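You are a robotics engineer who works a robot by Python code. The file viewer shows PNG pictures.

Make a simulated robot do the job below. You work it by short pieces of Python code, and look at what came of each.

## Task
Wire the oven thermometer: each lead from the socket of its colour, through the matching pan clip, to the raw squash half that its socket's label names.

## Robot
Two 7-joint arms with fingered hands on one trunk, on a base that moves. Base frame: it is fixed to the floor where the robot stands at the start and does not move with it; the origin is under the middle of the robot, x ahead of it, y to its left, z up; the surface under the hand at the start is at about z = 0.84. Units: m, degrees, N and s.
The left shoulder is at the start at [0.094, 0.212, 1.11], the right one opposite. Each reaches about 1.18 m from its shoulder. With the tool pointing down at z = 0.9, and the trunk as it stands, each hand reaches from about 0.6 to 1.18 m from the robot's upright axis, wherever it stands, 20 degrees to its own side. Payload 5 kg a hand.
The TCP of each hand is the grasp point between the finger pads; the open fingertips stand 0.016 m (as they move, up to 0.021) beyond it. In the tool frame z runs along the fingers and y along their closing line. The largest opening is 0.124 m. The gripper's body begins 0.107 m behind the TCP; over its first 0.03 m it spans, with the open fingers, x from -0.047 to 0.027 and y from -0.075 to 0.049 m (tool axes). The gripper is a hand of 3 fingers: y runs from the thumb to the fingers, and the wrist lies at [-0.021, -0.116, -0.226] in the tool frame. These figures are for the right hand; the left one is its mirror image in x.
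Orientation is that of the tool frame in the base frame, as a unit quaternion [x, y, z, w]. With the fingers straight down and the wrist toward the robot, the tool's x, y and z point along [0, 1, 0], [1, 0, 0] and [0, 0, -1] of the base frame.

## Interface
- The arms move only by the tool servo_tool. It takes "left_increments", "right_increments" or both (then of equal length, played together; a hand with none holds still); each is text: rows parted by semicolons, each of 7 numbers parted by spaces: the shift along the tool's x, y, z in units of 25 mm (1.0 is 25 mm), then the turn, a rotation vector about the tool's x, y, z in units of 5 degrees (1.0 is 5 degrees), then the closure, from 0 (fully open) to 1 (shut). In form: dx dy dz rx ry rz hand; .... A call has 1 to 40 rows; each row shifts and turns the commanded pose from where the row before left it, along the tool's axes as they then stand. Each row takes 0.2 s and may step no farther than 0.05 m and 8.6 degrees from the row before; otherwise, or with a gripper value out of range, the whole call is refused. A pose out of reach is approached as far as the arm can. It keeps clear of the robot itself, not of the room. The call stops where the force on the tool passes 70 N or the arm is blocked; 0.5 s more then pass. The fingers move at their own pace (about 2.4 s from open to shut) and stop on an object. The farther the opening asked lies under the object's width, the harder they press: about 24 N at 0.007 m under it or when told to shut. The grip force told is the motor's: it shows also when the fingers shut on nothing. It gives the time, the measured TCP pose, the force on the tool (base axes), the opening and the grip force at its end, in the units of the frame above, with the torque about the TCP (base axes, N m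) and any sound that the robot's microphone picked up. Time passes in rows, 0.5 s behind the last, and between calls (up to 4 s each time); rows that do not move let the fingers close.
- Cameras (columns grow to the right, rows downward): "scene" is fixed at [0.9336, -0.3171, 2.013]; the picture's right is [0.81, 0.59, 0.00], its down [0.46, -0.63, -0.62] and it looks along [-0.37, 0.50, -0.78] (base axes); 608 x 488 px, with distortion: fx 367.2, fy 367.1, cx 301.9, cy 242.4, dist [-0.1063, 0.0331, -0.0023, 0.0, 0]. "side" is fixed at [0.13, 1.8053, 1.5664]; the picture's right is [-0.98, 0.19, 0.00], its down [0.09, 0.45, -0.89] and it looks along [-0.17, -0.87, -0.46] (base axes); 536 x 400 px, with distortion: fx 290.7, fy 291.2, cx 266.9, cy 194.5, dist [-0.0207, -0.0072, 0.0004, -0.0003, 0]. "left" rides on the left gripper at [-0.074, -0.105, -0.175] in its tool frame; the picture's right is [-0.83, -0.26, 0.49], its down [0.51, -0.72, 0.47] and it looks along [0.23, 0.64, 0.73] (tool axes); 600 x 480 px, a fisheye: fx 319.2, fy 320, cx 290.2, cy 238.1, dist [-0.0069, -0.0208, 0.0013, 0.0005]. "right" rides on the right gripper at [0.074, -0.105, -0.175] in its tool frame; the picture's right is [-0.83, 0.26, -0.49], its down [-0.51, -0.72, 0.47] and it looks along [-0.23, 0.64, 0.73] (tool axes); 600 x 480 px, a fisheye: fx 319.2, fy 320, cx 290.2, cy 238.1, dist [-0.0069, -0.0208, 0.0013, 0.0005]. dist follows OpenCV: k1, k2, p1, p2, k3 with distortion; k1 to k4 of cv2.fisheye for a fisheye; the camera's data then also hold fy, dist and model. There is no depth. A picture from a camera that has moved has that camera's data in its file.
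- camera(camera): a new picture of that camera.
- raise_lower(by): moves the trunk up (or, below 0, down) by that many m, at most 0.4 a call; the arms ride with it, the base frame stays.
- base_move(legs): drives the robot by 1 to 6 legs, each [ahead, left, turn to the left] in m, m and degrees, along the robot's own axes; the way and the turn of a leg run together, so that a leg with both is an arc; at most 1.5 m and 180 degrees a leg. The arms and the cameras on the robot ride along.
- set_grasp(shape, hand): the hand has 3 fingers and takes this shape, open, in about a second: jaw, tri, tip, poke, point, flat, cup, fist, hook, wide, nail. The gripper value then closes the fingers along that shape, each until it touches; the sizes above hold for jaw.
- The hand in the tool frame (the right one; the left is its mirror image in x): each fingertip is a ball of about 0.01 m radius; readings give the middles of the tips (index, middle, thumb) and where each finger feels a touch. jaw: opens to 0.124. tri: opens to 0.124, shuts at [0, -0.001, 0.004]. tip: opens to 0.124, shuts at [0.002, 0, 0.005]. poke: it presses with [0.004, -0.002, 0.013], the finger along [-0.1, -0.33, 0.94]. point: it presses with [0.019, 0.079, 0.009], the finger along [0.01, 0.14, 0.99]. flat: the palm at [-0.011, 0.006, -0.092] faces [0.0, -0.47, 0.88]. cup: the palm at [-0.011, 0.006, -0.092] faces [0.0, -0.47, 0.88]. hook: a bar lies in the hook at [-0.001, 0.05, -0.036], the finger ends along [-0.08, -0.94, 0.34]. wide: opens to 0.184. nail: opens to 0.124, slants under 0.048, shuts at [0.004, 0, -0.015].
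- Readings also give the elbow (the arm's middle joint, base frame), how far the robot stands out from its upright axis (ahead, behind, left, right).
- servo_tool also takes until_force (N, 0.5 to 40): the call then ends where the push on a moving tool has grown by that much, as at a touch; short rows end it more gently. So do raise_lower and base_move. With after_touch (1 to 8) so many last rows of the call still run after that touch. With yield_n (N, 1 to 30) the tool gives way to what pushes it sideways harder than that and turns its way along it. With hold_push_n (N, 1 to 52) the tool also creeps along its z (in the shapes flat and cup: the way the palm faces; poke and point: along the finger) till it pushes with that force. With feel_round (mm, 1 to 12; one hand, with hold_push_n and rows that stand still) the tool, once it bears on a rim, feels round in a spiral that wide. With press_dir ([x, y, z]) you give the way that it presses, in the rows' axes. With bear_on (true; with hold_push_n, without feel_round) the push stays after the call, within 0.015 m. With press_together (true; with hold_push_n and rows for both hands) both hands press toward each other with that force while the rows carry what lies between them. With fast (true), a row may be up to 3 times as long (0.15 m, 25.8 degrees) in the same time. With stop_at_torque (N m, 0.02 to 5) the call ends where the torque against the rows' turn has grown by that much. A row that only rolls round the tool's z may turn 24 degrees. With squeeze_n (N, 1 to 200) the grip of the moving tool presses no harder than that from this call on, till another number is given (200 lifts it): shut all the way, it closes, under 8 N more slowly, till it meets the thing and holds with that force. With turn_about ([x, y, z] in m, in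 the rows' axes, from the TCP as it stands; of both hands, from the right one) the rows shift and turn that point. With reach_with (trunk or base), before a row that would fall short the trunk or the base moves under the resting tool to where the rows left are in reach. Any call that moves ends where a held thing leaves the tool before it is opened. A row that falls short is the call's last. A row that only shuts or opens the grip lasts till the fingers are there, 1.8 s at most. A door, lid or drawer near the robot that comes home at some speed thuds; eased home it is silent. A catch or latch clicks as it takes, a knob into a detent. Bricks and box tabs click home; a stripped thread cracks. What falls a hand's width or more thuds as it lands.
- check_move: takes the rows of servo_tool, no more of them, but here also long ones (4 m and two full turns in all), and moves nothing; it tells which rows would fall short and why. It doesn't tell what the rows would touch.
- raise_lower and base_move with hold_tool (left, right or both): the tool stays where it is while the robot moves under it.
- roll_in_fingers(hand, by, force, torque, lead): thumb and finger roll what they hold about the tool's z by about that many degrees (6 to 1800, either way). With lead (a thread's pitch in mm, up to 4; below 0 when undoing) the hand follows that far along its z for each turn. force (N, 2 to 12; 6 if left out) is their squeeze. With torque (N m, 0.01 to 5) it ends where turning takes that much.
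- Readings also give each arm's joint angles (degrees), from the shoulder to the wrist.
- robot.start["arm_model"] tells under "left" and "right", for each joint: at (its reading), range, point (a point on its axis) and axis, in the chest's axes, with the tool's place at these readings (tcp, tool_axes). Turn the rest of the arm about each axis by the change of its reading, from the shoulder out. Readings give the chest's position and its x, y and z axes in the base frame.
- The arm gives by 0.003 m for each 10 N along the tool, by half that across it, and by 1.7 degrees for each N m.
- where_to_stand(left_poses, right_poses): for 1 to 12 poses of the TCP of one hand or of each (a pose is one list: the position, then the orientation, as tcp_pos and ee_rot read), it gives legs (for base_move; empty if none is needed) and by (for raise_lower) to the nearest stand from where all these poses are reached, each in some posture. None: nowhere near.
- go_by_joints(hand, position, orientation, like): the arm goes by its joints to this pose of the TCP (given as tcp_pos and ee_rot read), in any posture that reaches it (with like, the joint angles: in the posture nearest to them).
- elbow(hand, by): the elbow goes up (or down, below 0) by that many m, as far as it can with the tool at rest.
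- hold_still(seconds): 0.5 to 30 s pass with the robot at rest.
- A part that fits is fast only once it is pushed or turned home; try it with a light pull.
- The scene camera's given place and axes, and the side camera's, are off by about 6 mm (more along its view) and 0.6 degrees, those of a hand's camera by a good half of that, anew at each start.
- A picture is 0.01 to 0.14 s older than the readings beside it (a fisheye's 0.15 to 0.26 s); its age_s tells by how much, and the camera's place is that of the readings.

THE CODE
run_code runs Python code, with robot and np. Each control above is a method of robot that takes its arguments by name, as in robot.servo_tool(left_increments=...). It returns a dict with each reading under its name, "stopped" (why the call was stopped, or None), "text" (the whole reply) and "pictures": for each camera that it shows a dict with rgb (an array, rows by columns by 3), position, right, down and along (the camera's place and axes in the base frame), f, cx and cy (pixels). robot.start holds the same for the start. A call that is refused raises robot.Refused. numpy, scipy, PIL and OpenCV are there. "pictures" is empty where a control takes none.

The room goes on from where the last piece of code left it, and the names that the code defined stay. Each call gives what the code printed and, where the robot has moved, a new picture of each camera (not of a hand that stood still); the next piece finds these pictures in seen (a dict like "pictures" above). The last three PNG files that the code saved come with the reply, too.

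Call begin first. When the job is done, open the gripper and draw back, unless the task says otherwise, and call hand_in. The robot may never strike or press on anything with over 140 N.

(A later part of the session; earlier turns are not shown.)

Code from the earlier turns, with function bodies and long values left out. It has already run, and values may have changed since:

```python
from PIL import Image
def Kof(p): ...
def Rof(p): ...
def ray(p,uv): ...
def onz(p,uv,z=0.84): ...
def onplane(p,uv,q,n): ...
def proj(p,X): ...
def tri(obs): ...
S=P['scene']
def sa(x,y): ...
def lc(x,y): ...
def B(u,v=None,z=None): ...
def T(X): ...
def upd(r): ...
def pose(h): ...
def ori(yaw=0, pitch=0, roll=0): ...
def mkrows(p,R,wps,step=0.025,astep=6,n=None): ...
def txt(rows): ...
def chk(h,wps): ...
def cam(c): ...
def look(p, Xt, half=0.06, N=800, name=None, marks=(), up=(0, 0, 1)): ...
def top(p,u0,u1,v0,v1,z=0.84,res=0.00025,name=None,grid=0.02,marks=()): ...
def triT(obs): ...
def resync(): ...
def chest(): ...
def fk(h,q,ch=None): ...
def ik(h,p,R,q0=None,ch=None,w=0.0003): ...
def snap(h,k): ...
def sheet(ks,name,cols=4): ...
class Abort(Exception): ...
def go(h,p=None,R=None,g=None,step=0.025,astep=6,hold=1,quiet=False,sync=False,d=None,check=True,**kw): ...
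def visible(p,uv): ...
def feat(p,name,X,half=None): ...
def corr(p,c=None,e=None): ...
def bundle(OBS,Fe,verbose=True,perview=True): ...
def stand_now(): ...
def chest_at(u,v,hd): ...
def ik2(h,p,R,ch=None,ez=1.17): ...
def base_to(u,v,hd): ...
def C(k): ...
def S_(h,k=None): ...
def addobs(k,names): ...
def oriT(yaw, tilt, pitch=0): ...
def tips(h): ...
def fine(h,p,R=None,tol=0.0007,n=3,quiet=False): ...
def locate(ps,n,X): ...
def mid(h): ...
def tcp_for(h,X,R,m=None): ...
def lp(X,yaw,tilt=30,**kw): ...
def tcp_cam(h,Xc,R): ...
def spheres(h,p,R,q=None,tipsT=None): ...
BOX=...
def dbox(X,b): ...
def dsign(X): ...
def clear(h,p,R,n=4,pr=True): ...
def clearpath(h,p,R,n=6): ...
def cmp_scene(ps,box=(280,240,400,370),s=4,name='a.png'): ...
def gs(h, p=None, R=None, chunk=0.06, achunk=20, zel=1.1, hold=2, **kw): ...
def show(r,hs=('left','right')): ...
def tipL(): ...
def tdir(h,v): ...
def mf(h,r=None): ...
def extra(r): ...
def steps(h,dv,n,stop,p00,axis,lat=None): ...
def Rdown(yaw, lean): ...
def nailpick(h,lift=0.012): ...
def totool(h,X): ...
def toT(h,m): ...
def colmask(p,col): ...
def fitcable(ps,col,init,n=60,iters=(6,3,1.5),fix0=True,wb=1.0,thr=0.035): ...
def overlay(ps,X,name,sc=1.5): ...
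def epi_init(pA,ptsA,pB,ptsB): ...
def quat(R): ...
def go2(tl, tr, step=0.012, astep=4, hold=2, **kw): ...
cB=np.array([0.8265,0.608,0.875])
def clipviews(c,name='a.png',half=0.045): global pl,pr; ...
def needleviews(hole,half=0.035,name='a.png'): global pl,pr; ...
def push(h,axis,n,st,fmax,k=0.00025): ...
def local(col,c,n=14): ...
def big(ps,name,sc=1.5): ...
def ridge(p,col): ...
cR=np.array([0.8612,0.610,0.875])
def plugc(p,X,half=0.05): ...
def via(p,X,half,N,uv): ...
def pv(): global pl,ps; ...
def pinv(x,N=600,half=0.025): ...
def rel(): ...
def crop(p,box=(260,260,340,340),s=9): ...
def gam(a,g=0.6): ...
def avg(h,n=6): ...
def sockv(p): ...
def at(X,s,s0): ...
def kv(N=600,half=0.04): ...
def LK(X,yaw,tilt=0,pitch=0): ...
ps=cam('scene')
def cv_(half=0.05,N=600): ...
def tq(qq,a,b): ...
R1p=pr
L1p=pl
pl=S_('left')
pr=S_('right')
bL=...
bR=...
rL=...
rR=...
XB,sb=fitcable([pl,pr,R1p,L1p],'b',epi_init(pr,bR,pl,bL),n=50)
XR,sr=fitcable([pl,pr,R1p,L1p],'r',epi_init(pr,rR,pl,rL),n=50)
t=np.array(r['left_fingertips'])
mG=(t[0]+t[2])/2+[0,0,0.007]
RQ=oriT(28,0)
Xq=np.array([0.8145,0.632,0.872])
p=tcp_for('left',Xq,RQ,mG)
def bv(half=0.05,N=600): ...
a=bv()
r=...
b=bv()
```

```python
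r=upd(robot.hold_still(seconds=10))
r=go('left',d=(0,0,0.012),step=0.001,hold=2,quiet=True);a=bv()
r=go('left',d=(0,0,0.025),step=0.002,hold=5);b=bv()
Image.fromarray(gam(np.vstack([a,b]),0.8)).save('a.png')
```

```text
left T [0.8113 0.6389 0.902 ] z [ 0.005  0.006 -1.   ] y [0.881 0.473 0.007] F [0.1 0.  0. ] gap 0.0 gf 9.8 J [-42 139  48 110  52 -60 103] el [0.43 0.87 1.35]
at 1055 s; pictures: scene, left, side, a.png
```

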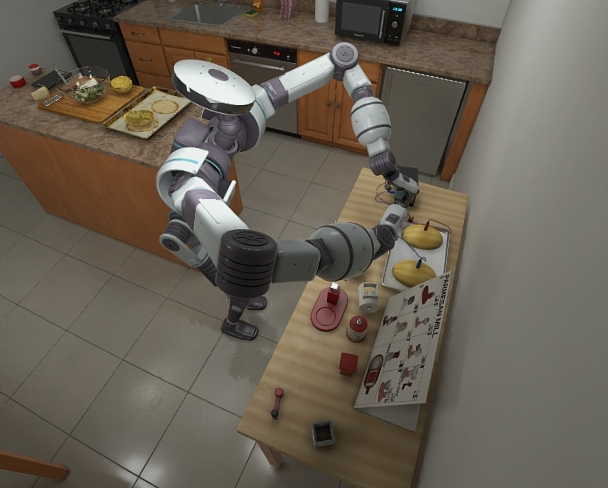

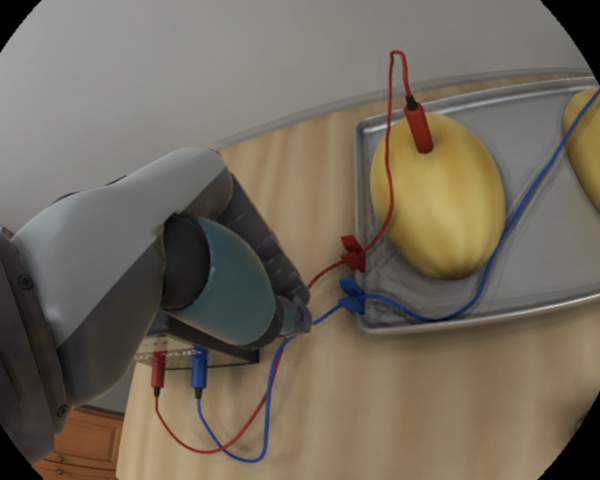

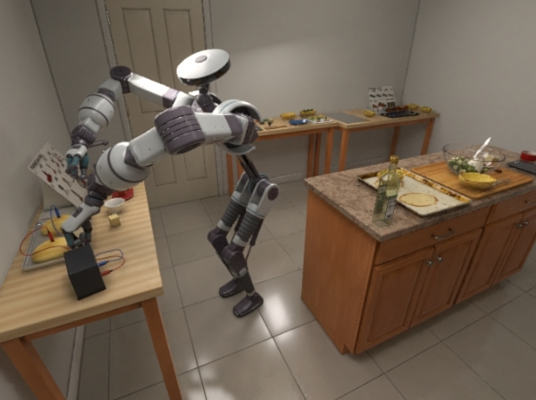

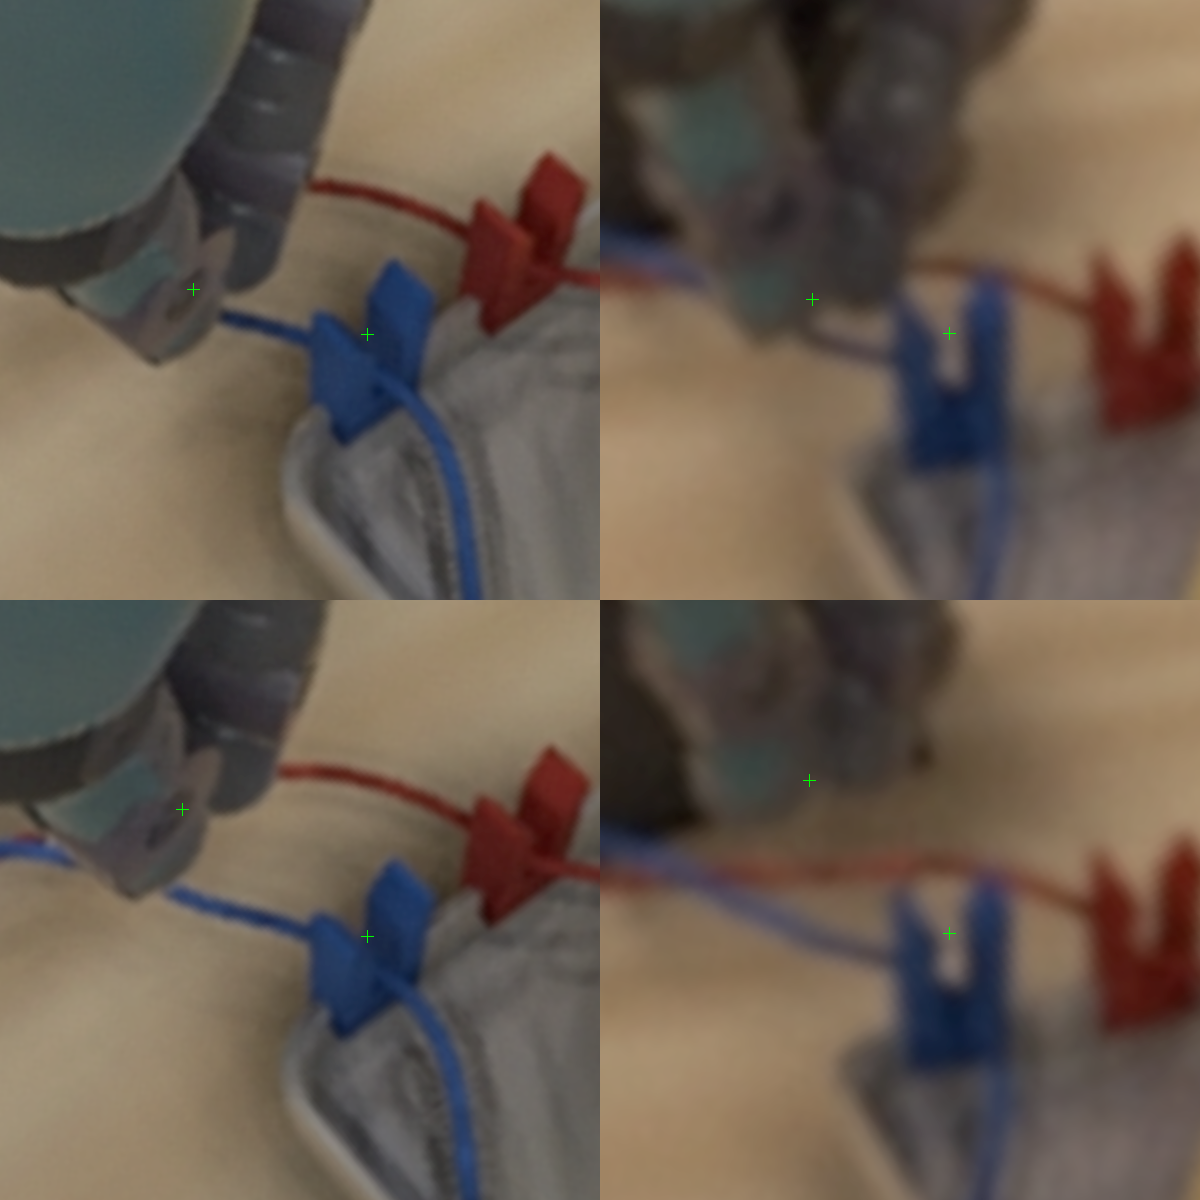

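```python
go('left',d=(0,0.005,0.06),step=0.01,hold=0,quiet=True)
go('left',(0.79,0.70,1.04),oriT(-5,0,0),step=0.015,hold=0,quiet=True)
go('left',(0.80,0.78,1.05),oriT(-30,0,5),step=0.015,hold=2)
r=upd(robot.hold_still(seconds=30))
Rb=ori(80,48);pb=tcp_cam('right',(0.775,0.44,1.03),Rb)
gs('right',(0.83,0.52,1.06),oriT(80,0,35),zel=1.15)
cl=clearpath('right',pb,Rb);print(cl)
if min(cl)>0.03: gs('right',pb,Rb,zel=1.15,hold=3,chunk=0.03)
pl=avg('left',3);pr=avg('right',3)
Image.fromarray(gam(np.hstack([look(x,(cB+cR)/2,0.045,850)['vis'] for x in(pl,pr)]),0.7)).save('a.png')
```

```text
left T [0.7978 0.7785 1.05  ] z [ 0.078 -0.049 -0.996] y [ 0.863 -0.497  0.092] F [ 0.1 -0.1  0.6] gap 0.0 gf 10.7 J [-34 115  55  98 113 -39 -18] el [0.27 0.97 1.33] 
right T [0.8296 0.5229 1.0586] z [ 0.103  0.563 -0.82 ] y [0.131 0.809 0.573] F [ 0.   0.4 -0. ] gap 0.0307 gf 0.1 J [ 135   35 -123  101   40   11   57] el [ 0.64 -0.07  1.35] 
right [0.883 0.624 0.991] J [ 113   26 -107   84   49   18   38] ik 0.000 [('redprobe', 0.026, 'hand4'), ('blueprobe', 0.033, 'wr'), ('sqL', 0.063, 'hand4'), ('clips', 0.077, 'hand1')]
[0.084, 0.07, 0.056, 0.045, 0.036, 0.026]
at 1099 s; pictures: scene, right, left, side, a.png
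```

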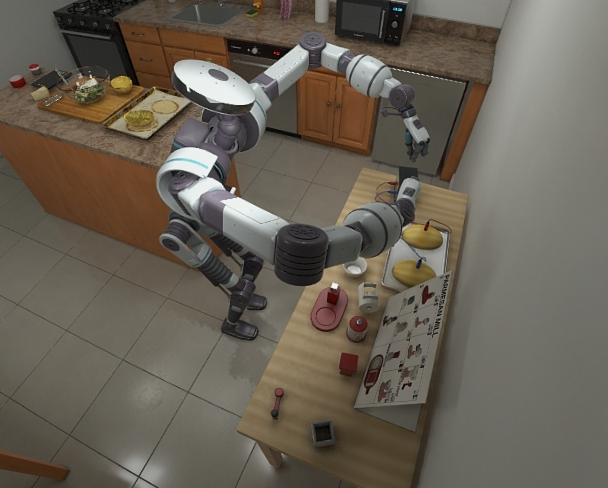

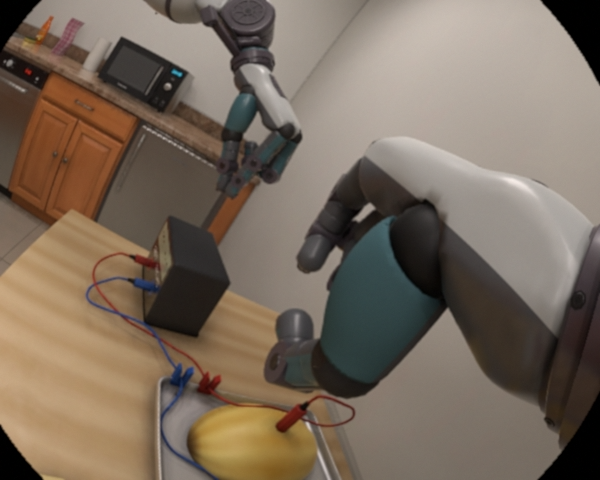

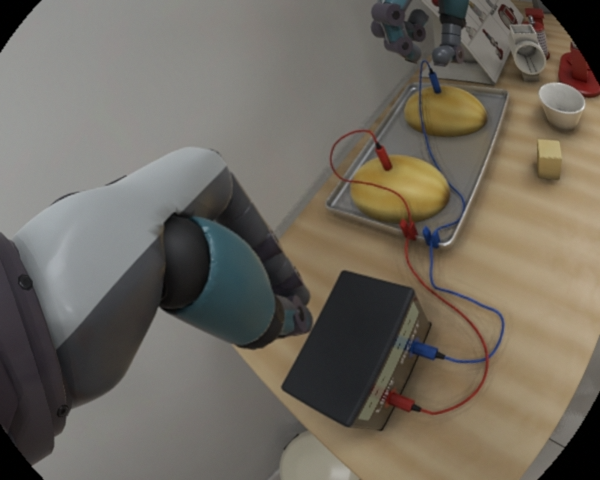

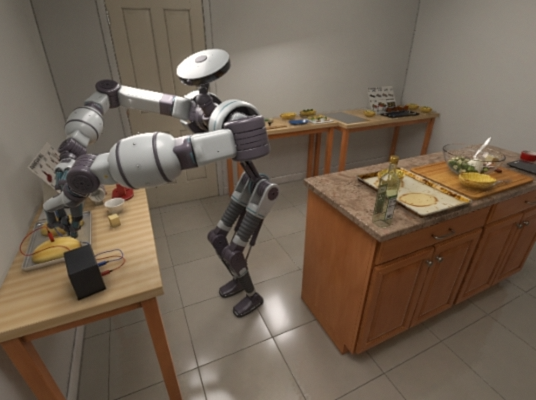

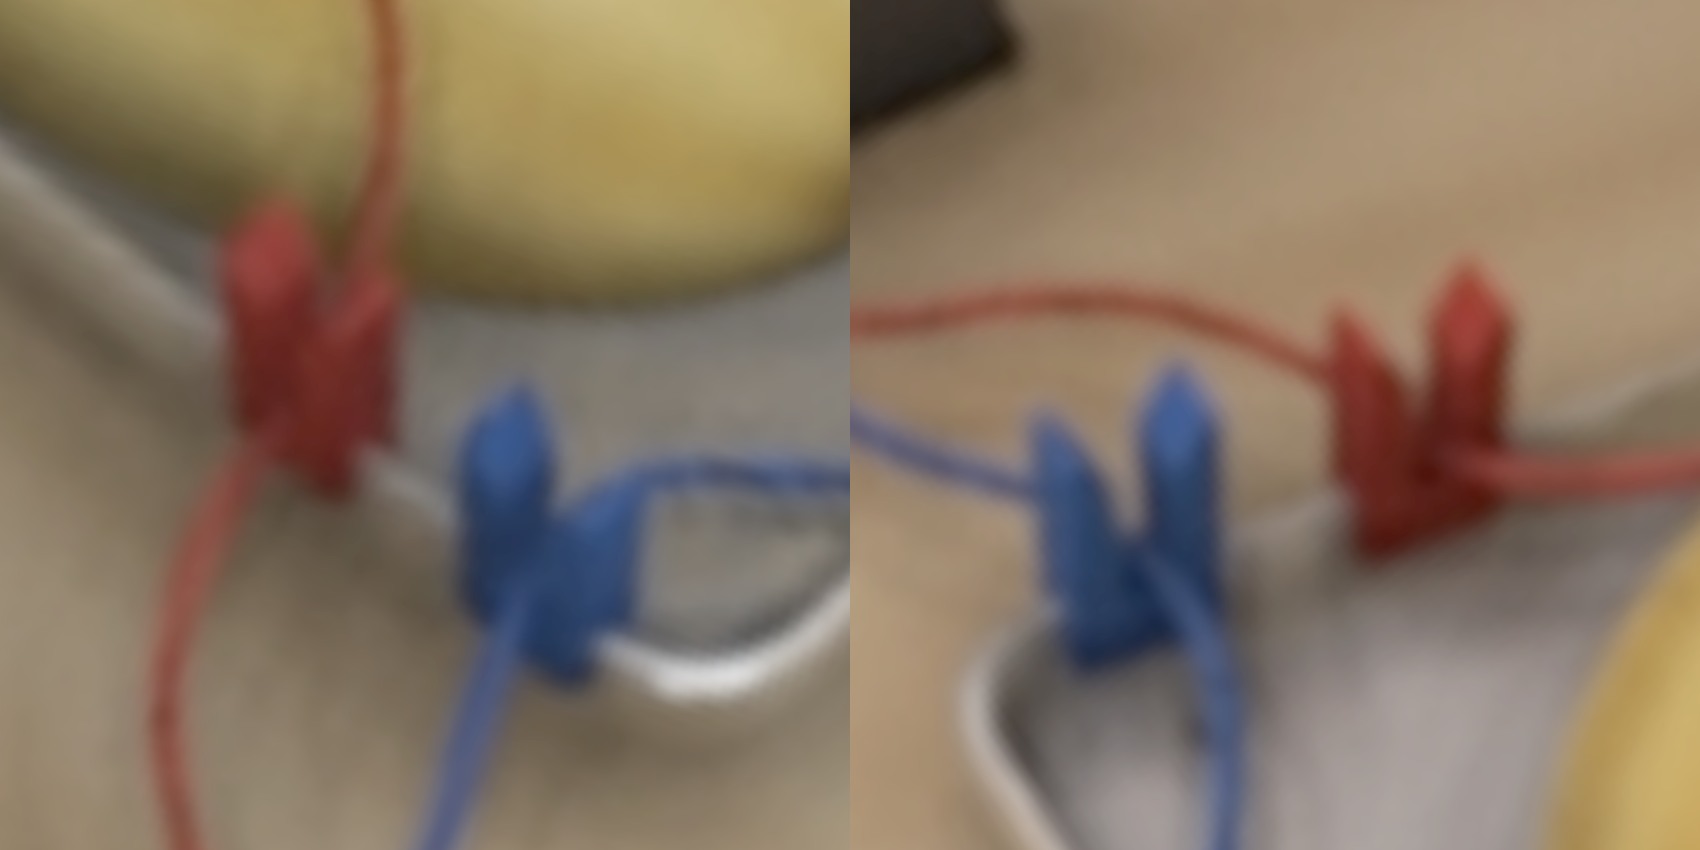

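```python
gs('right',(0.78,0.42,1.15),oriT(70,0,25),zel=1.15)
prF=S_('right')
gs('right',(0.66,0.15,1.20),oriT(60,0,20),zel=1.15)
prG=S_('right')
go('left',(0.68,0.84,1.17),oriT(-30,0,10),step=0.015,hold=1)
go('left',g=0.0,hold=12,squeeze_n=200);go('right',g=0.0,hold=12,squeeze_n=200)
ps=cam('scene');pl=S_('left');pr=S_('right')
cmp_scene([S,ps],box=(230,160,480,480),s=3)
Image.fromarray(gam(np.hstack([look(prF,np.array([0.745,0.77,0.8765]),0.07,600)['vis'],look(pl,np.array([0.93,0.45,0.92]),0.15,600)['vis'],look(prG,np.array([0.93,0.40,0.92]),0.12,600)['vis']]),0.8)).save('b.png')
```

```text
right T [0.7794 0.4222 1.1489] z [ 0.146  0.397 -0.906] y [0.299 0.856 0.423] F [-0.1 -0.1  0.1] gap 0.0307 gf 0.0 J [ 164   38 -142  117   45    5   69] el [ 0.54 -0.11  1.51] 
Traceback (most recent call last):
  File "code169", line 3, in <module>
    gs('right',(0.66,0.15,1.20),oriT(60,0,20),zel=1.15)
    ~~^^^^^^^^^^^^^^^^^^^^^^^^^^^^^^^^^^^^^^^^^^^^^^^^^
  File "code31", line 8, in gs
    r=go(h,p0+(p1-p0)*i/n,Rc@Rot.from_rotvec(rv*i/n).as_matrix(),hold=hold if i==n else 0,quiet=True,**kw)
  File "code12", line 12, in go
    if 'every row is in reach' not in c['text']: raise Abort(c['text'])
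                                                 ^^^^^^^^^^^^^^^^^^^^^^
Abort: right hand would fall short: row 2 (row 2: joint 1, 7 at its end (1 is at the shoulder); short by 0.02 m and 2.0 degrees; another posture of the arm reaches the last pose; with reach_with the robot looks for a place from which the rows are in reach)
right fingertips at the last pose, as now bent (base frame): [[0.628, 0.437, 1.201], [0.636, 0.391, 1.23], [0.619, 0.39, 1.185]]
at 1111 s; pictures: scene, right, side
```

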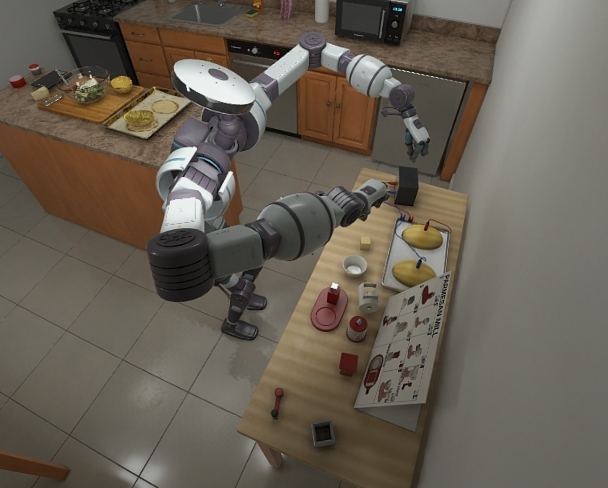

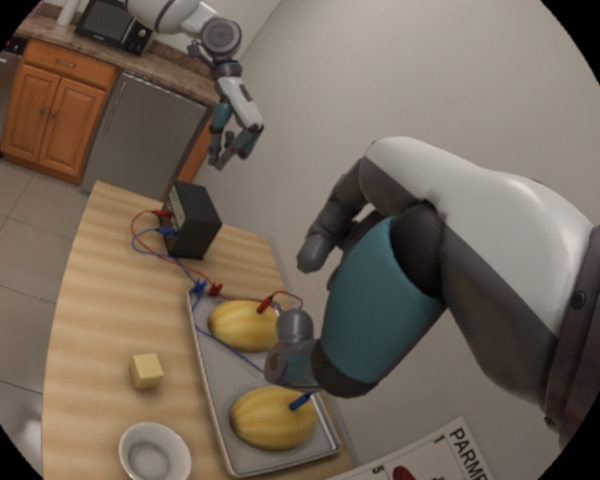

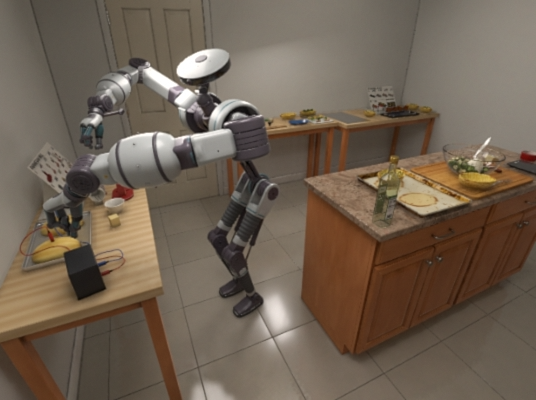

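```python
r=upd(robot.elbow(hand='right',by=-0.12));resync();show(r,('right',))
prG=S_('right')
try:
    go('right',(0.70,0.12,1.20),oriT(60,0,10),step=0.015,hold=2)
except Abort as e: print(e)
go('left',(0.68,0.84,1.17),oriT(-30,0,10),step=0.015,hold=1)
go('left',g=0.0,hold=12,squeeze_n=200);go('right',g=0.0,hold=12,squeeze_n=200)
ps=cam('scene');pl=S_('left');pr=S_('right')
cmp_scene([S,ps],box=(230,160,480,480),s=3)
Image.fromarray(gam(np.hstack([look(prF,np.array([0.745,0.77,0.8765]),0.07,600)['vis'],look(pl,np.array([0.93,0.45,0.92]),0.15,600)['vis'],look(prG,np.array([0.93,0.38,0.92]),0.08,600)['vis']]),0.8)).save('b.png')
```

```text
right T [0.7326 0.313  1.1697] z [ 0.156  0.361 -0.919] y [0.364 0.844 0.393] F [-0.5  0.3  0.2] gap 0.0307 gf 0.1 J [ 169   57 -140  127  -63   13  172] el [ 0.46 -0.25  1.44] 
  stopped: None {'right hand out of reach, approached as far as the arm can': 'row 1'} t 1113.0
right T [0.6999 0.1204 1.2002] z [ 0.089  0.153 -0.984] y [0.492 0.852 0.177] F [-0.3 -0.6 -0.1] gap 0.0307 gf 0.0 J [ 171   83 -124  126  -68   55  172] el [ 0.36 -0.35  1.3 ] 
left T [0.6787 0.8393 1.1696] z [ 0.144 -0.083 -0.986] y [ 0.854 -0.493  0.167] F [ 0.4 -0.1 -0.1] gap 0.0 gf 10.1 J [-19  98  58 106 114 -55 -20] el [0.12 1.   1.29] 
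left T [0.6784 0.8393 1.1697] z [ 0.143 -0.086 -0.986] y [ 0.854 -0.493  0.167] F [ 0.1  0.1 -0. ] gap 0.111 gf 0.2 J [-19  98  58 106 114 -55 -20] el [0.12 1.   1.29] 
right T [0.6995 0.1202 1.2004] z [ 0.089  0.153 -0.984] y [0.492 0.852 0.177] F [-0.1 -0.  -0.1] gap 0.118 gf 0.0 J [ 171   83 -124  126  -68   55  172] el [ 0.36 -0.35  1.3 ]
at 1136 s; pictures: scene, right, left, side, a.png, b.png
```

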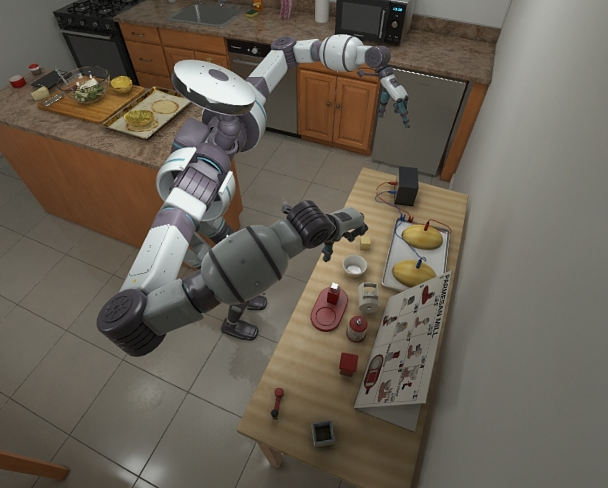

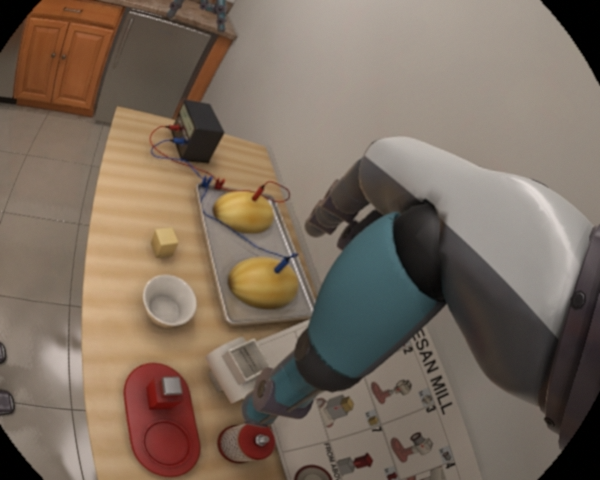

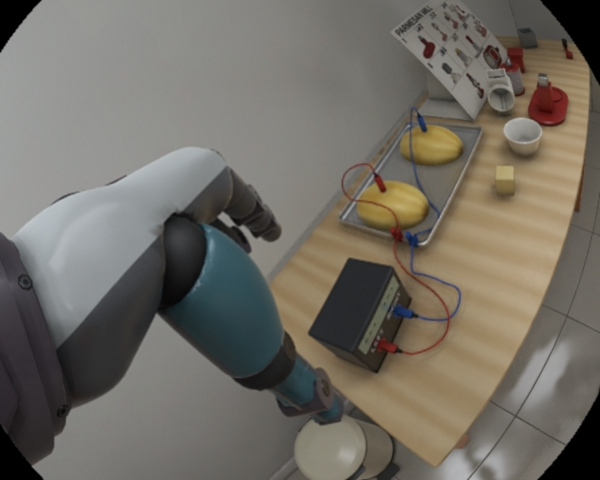

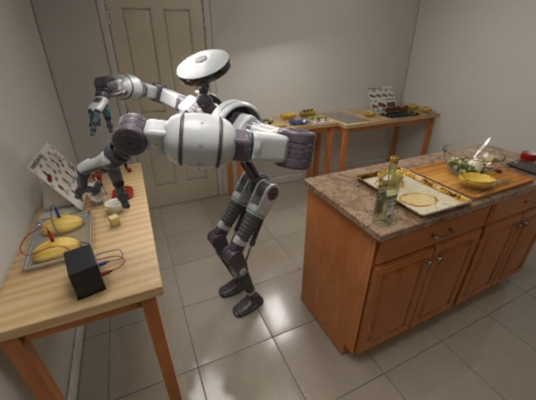

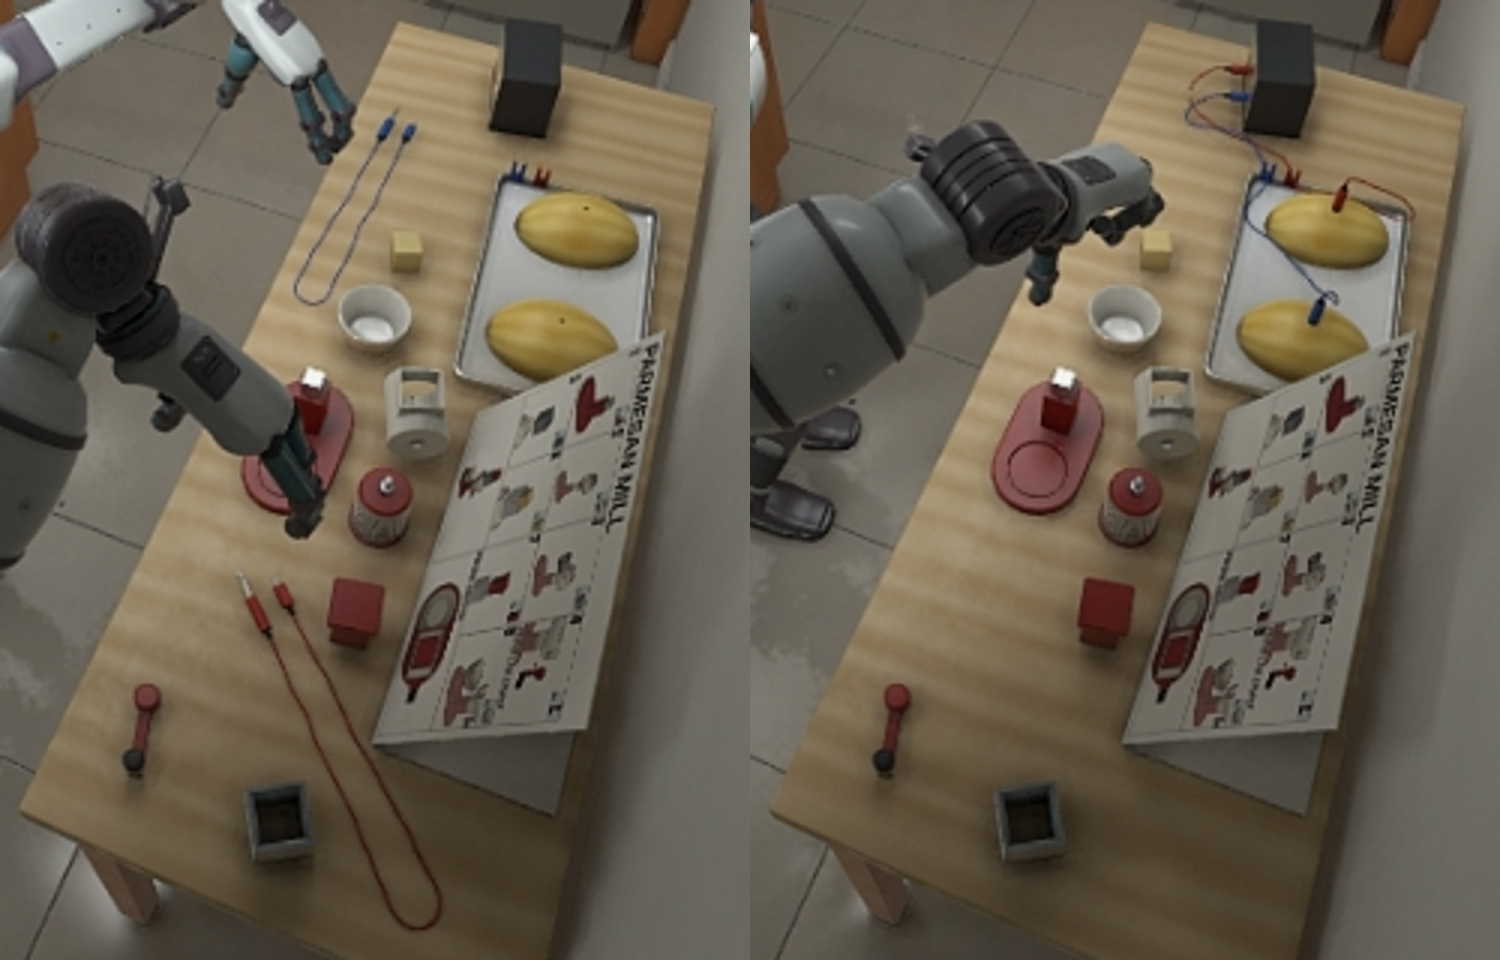

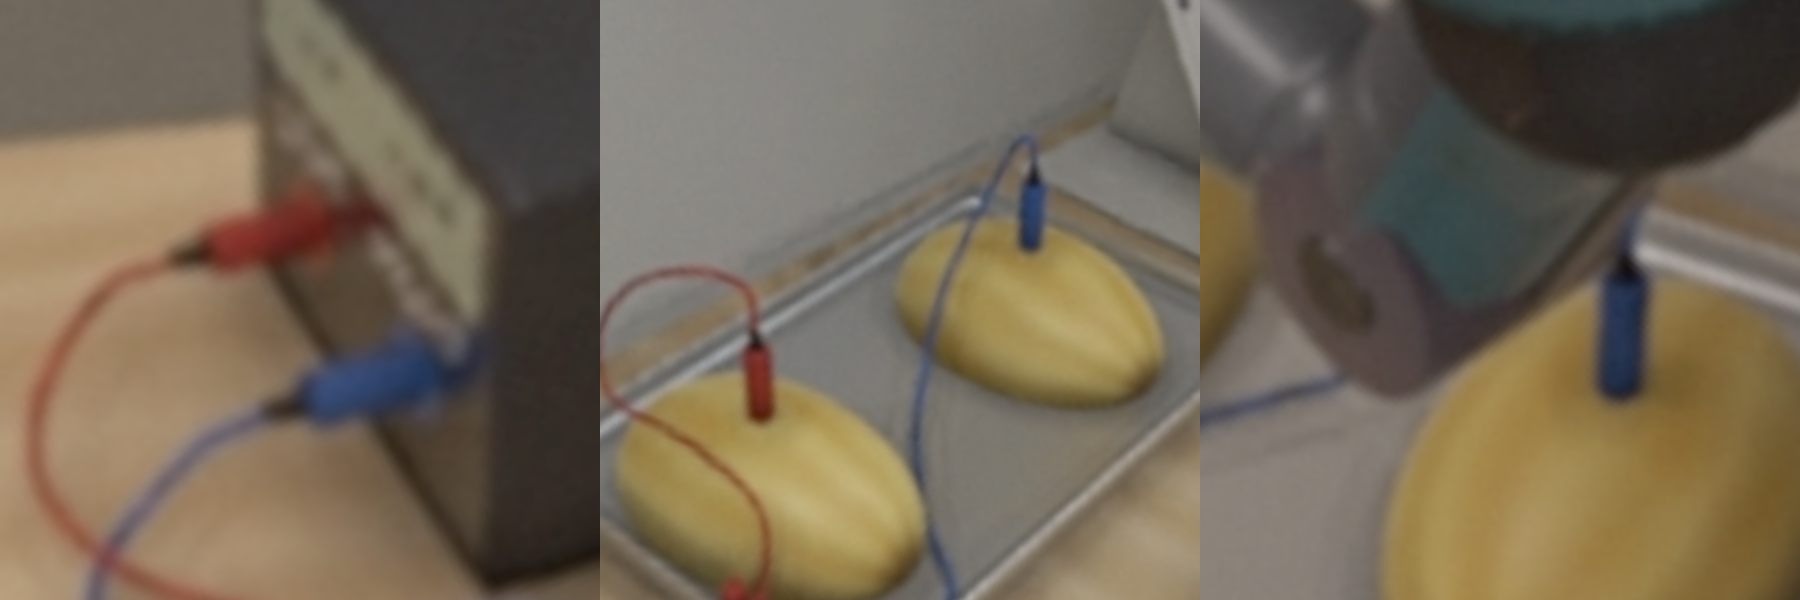

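```python
pl=avg('left',4);pr=avg('right',4)
Image.fromarray(gam(np.hstack([look(x,(cB+cR)/2,0.06,700)['vis'] for x in(pl,pr)]),0.7)).save('a.png')
```

```text
at 1139 s; pictures: a.png
```

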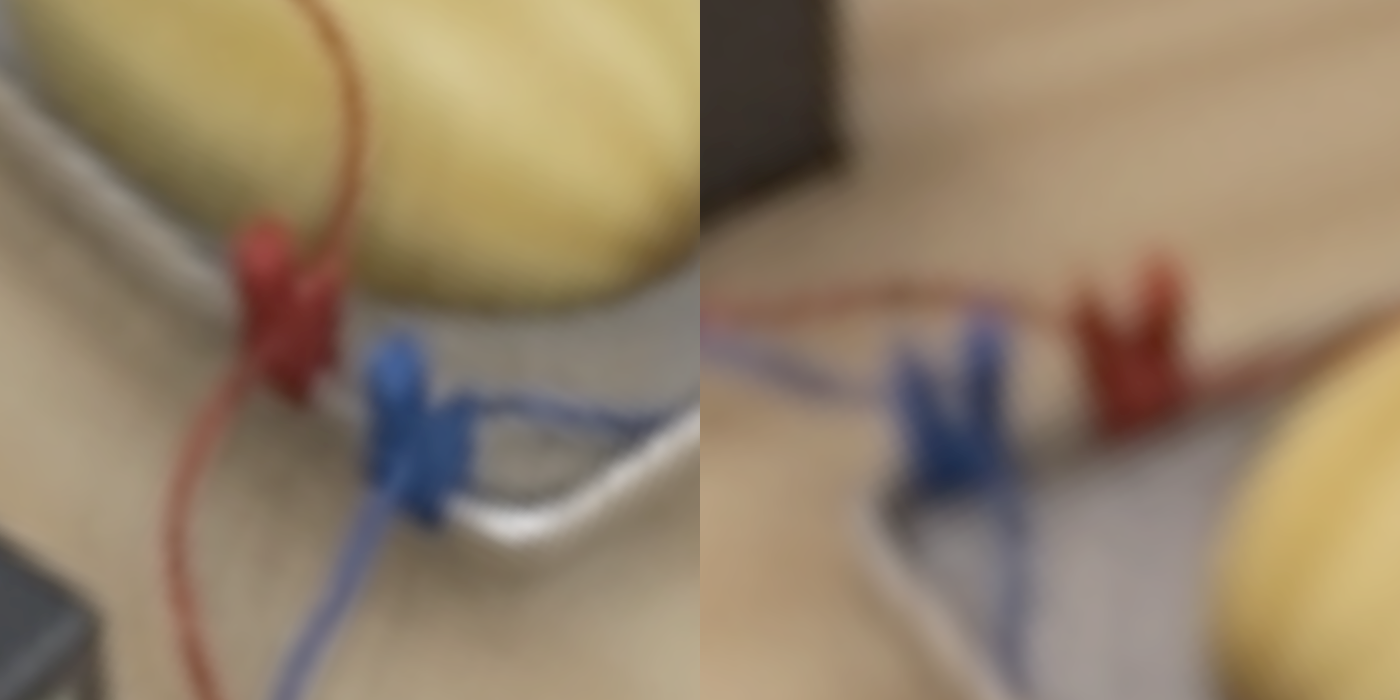

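Request:
hand_in()

```text
Handed in.
```

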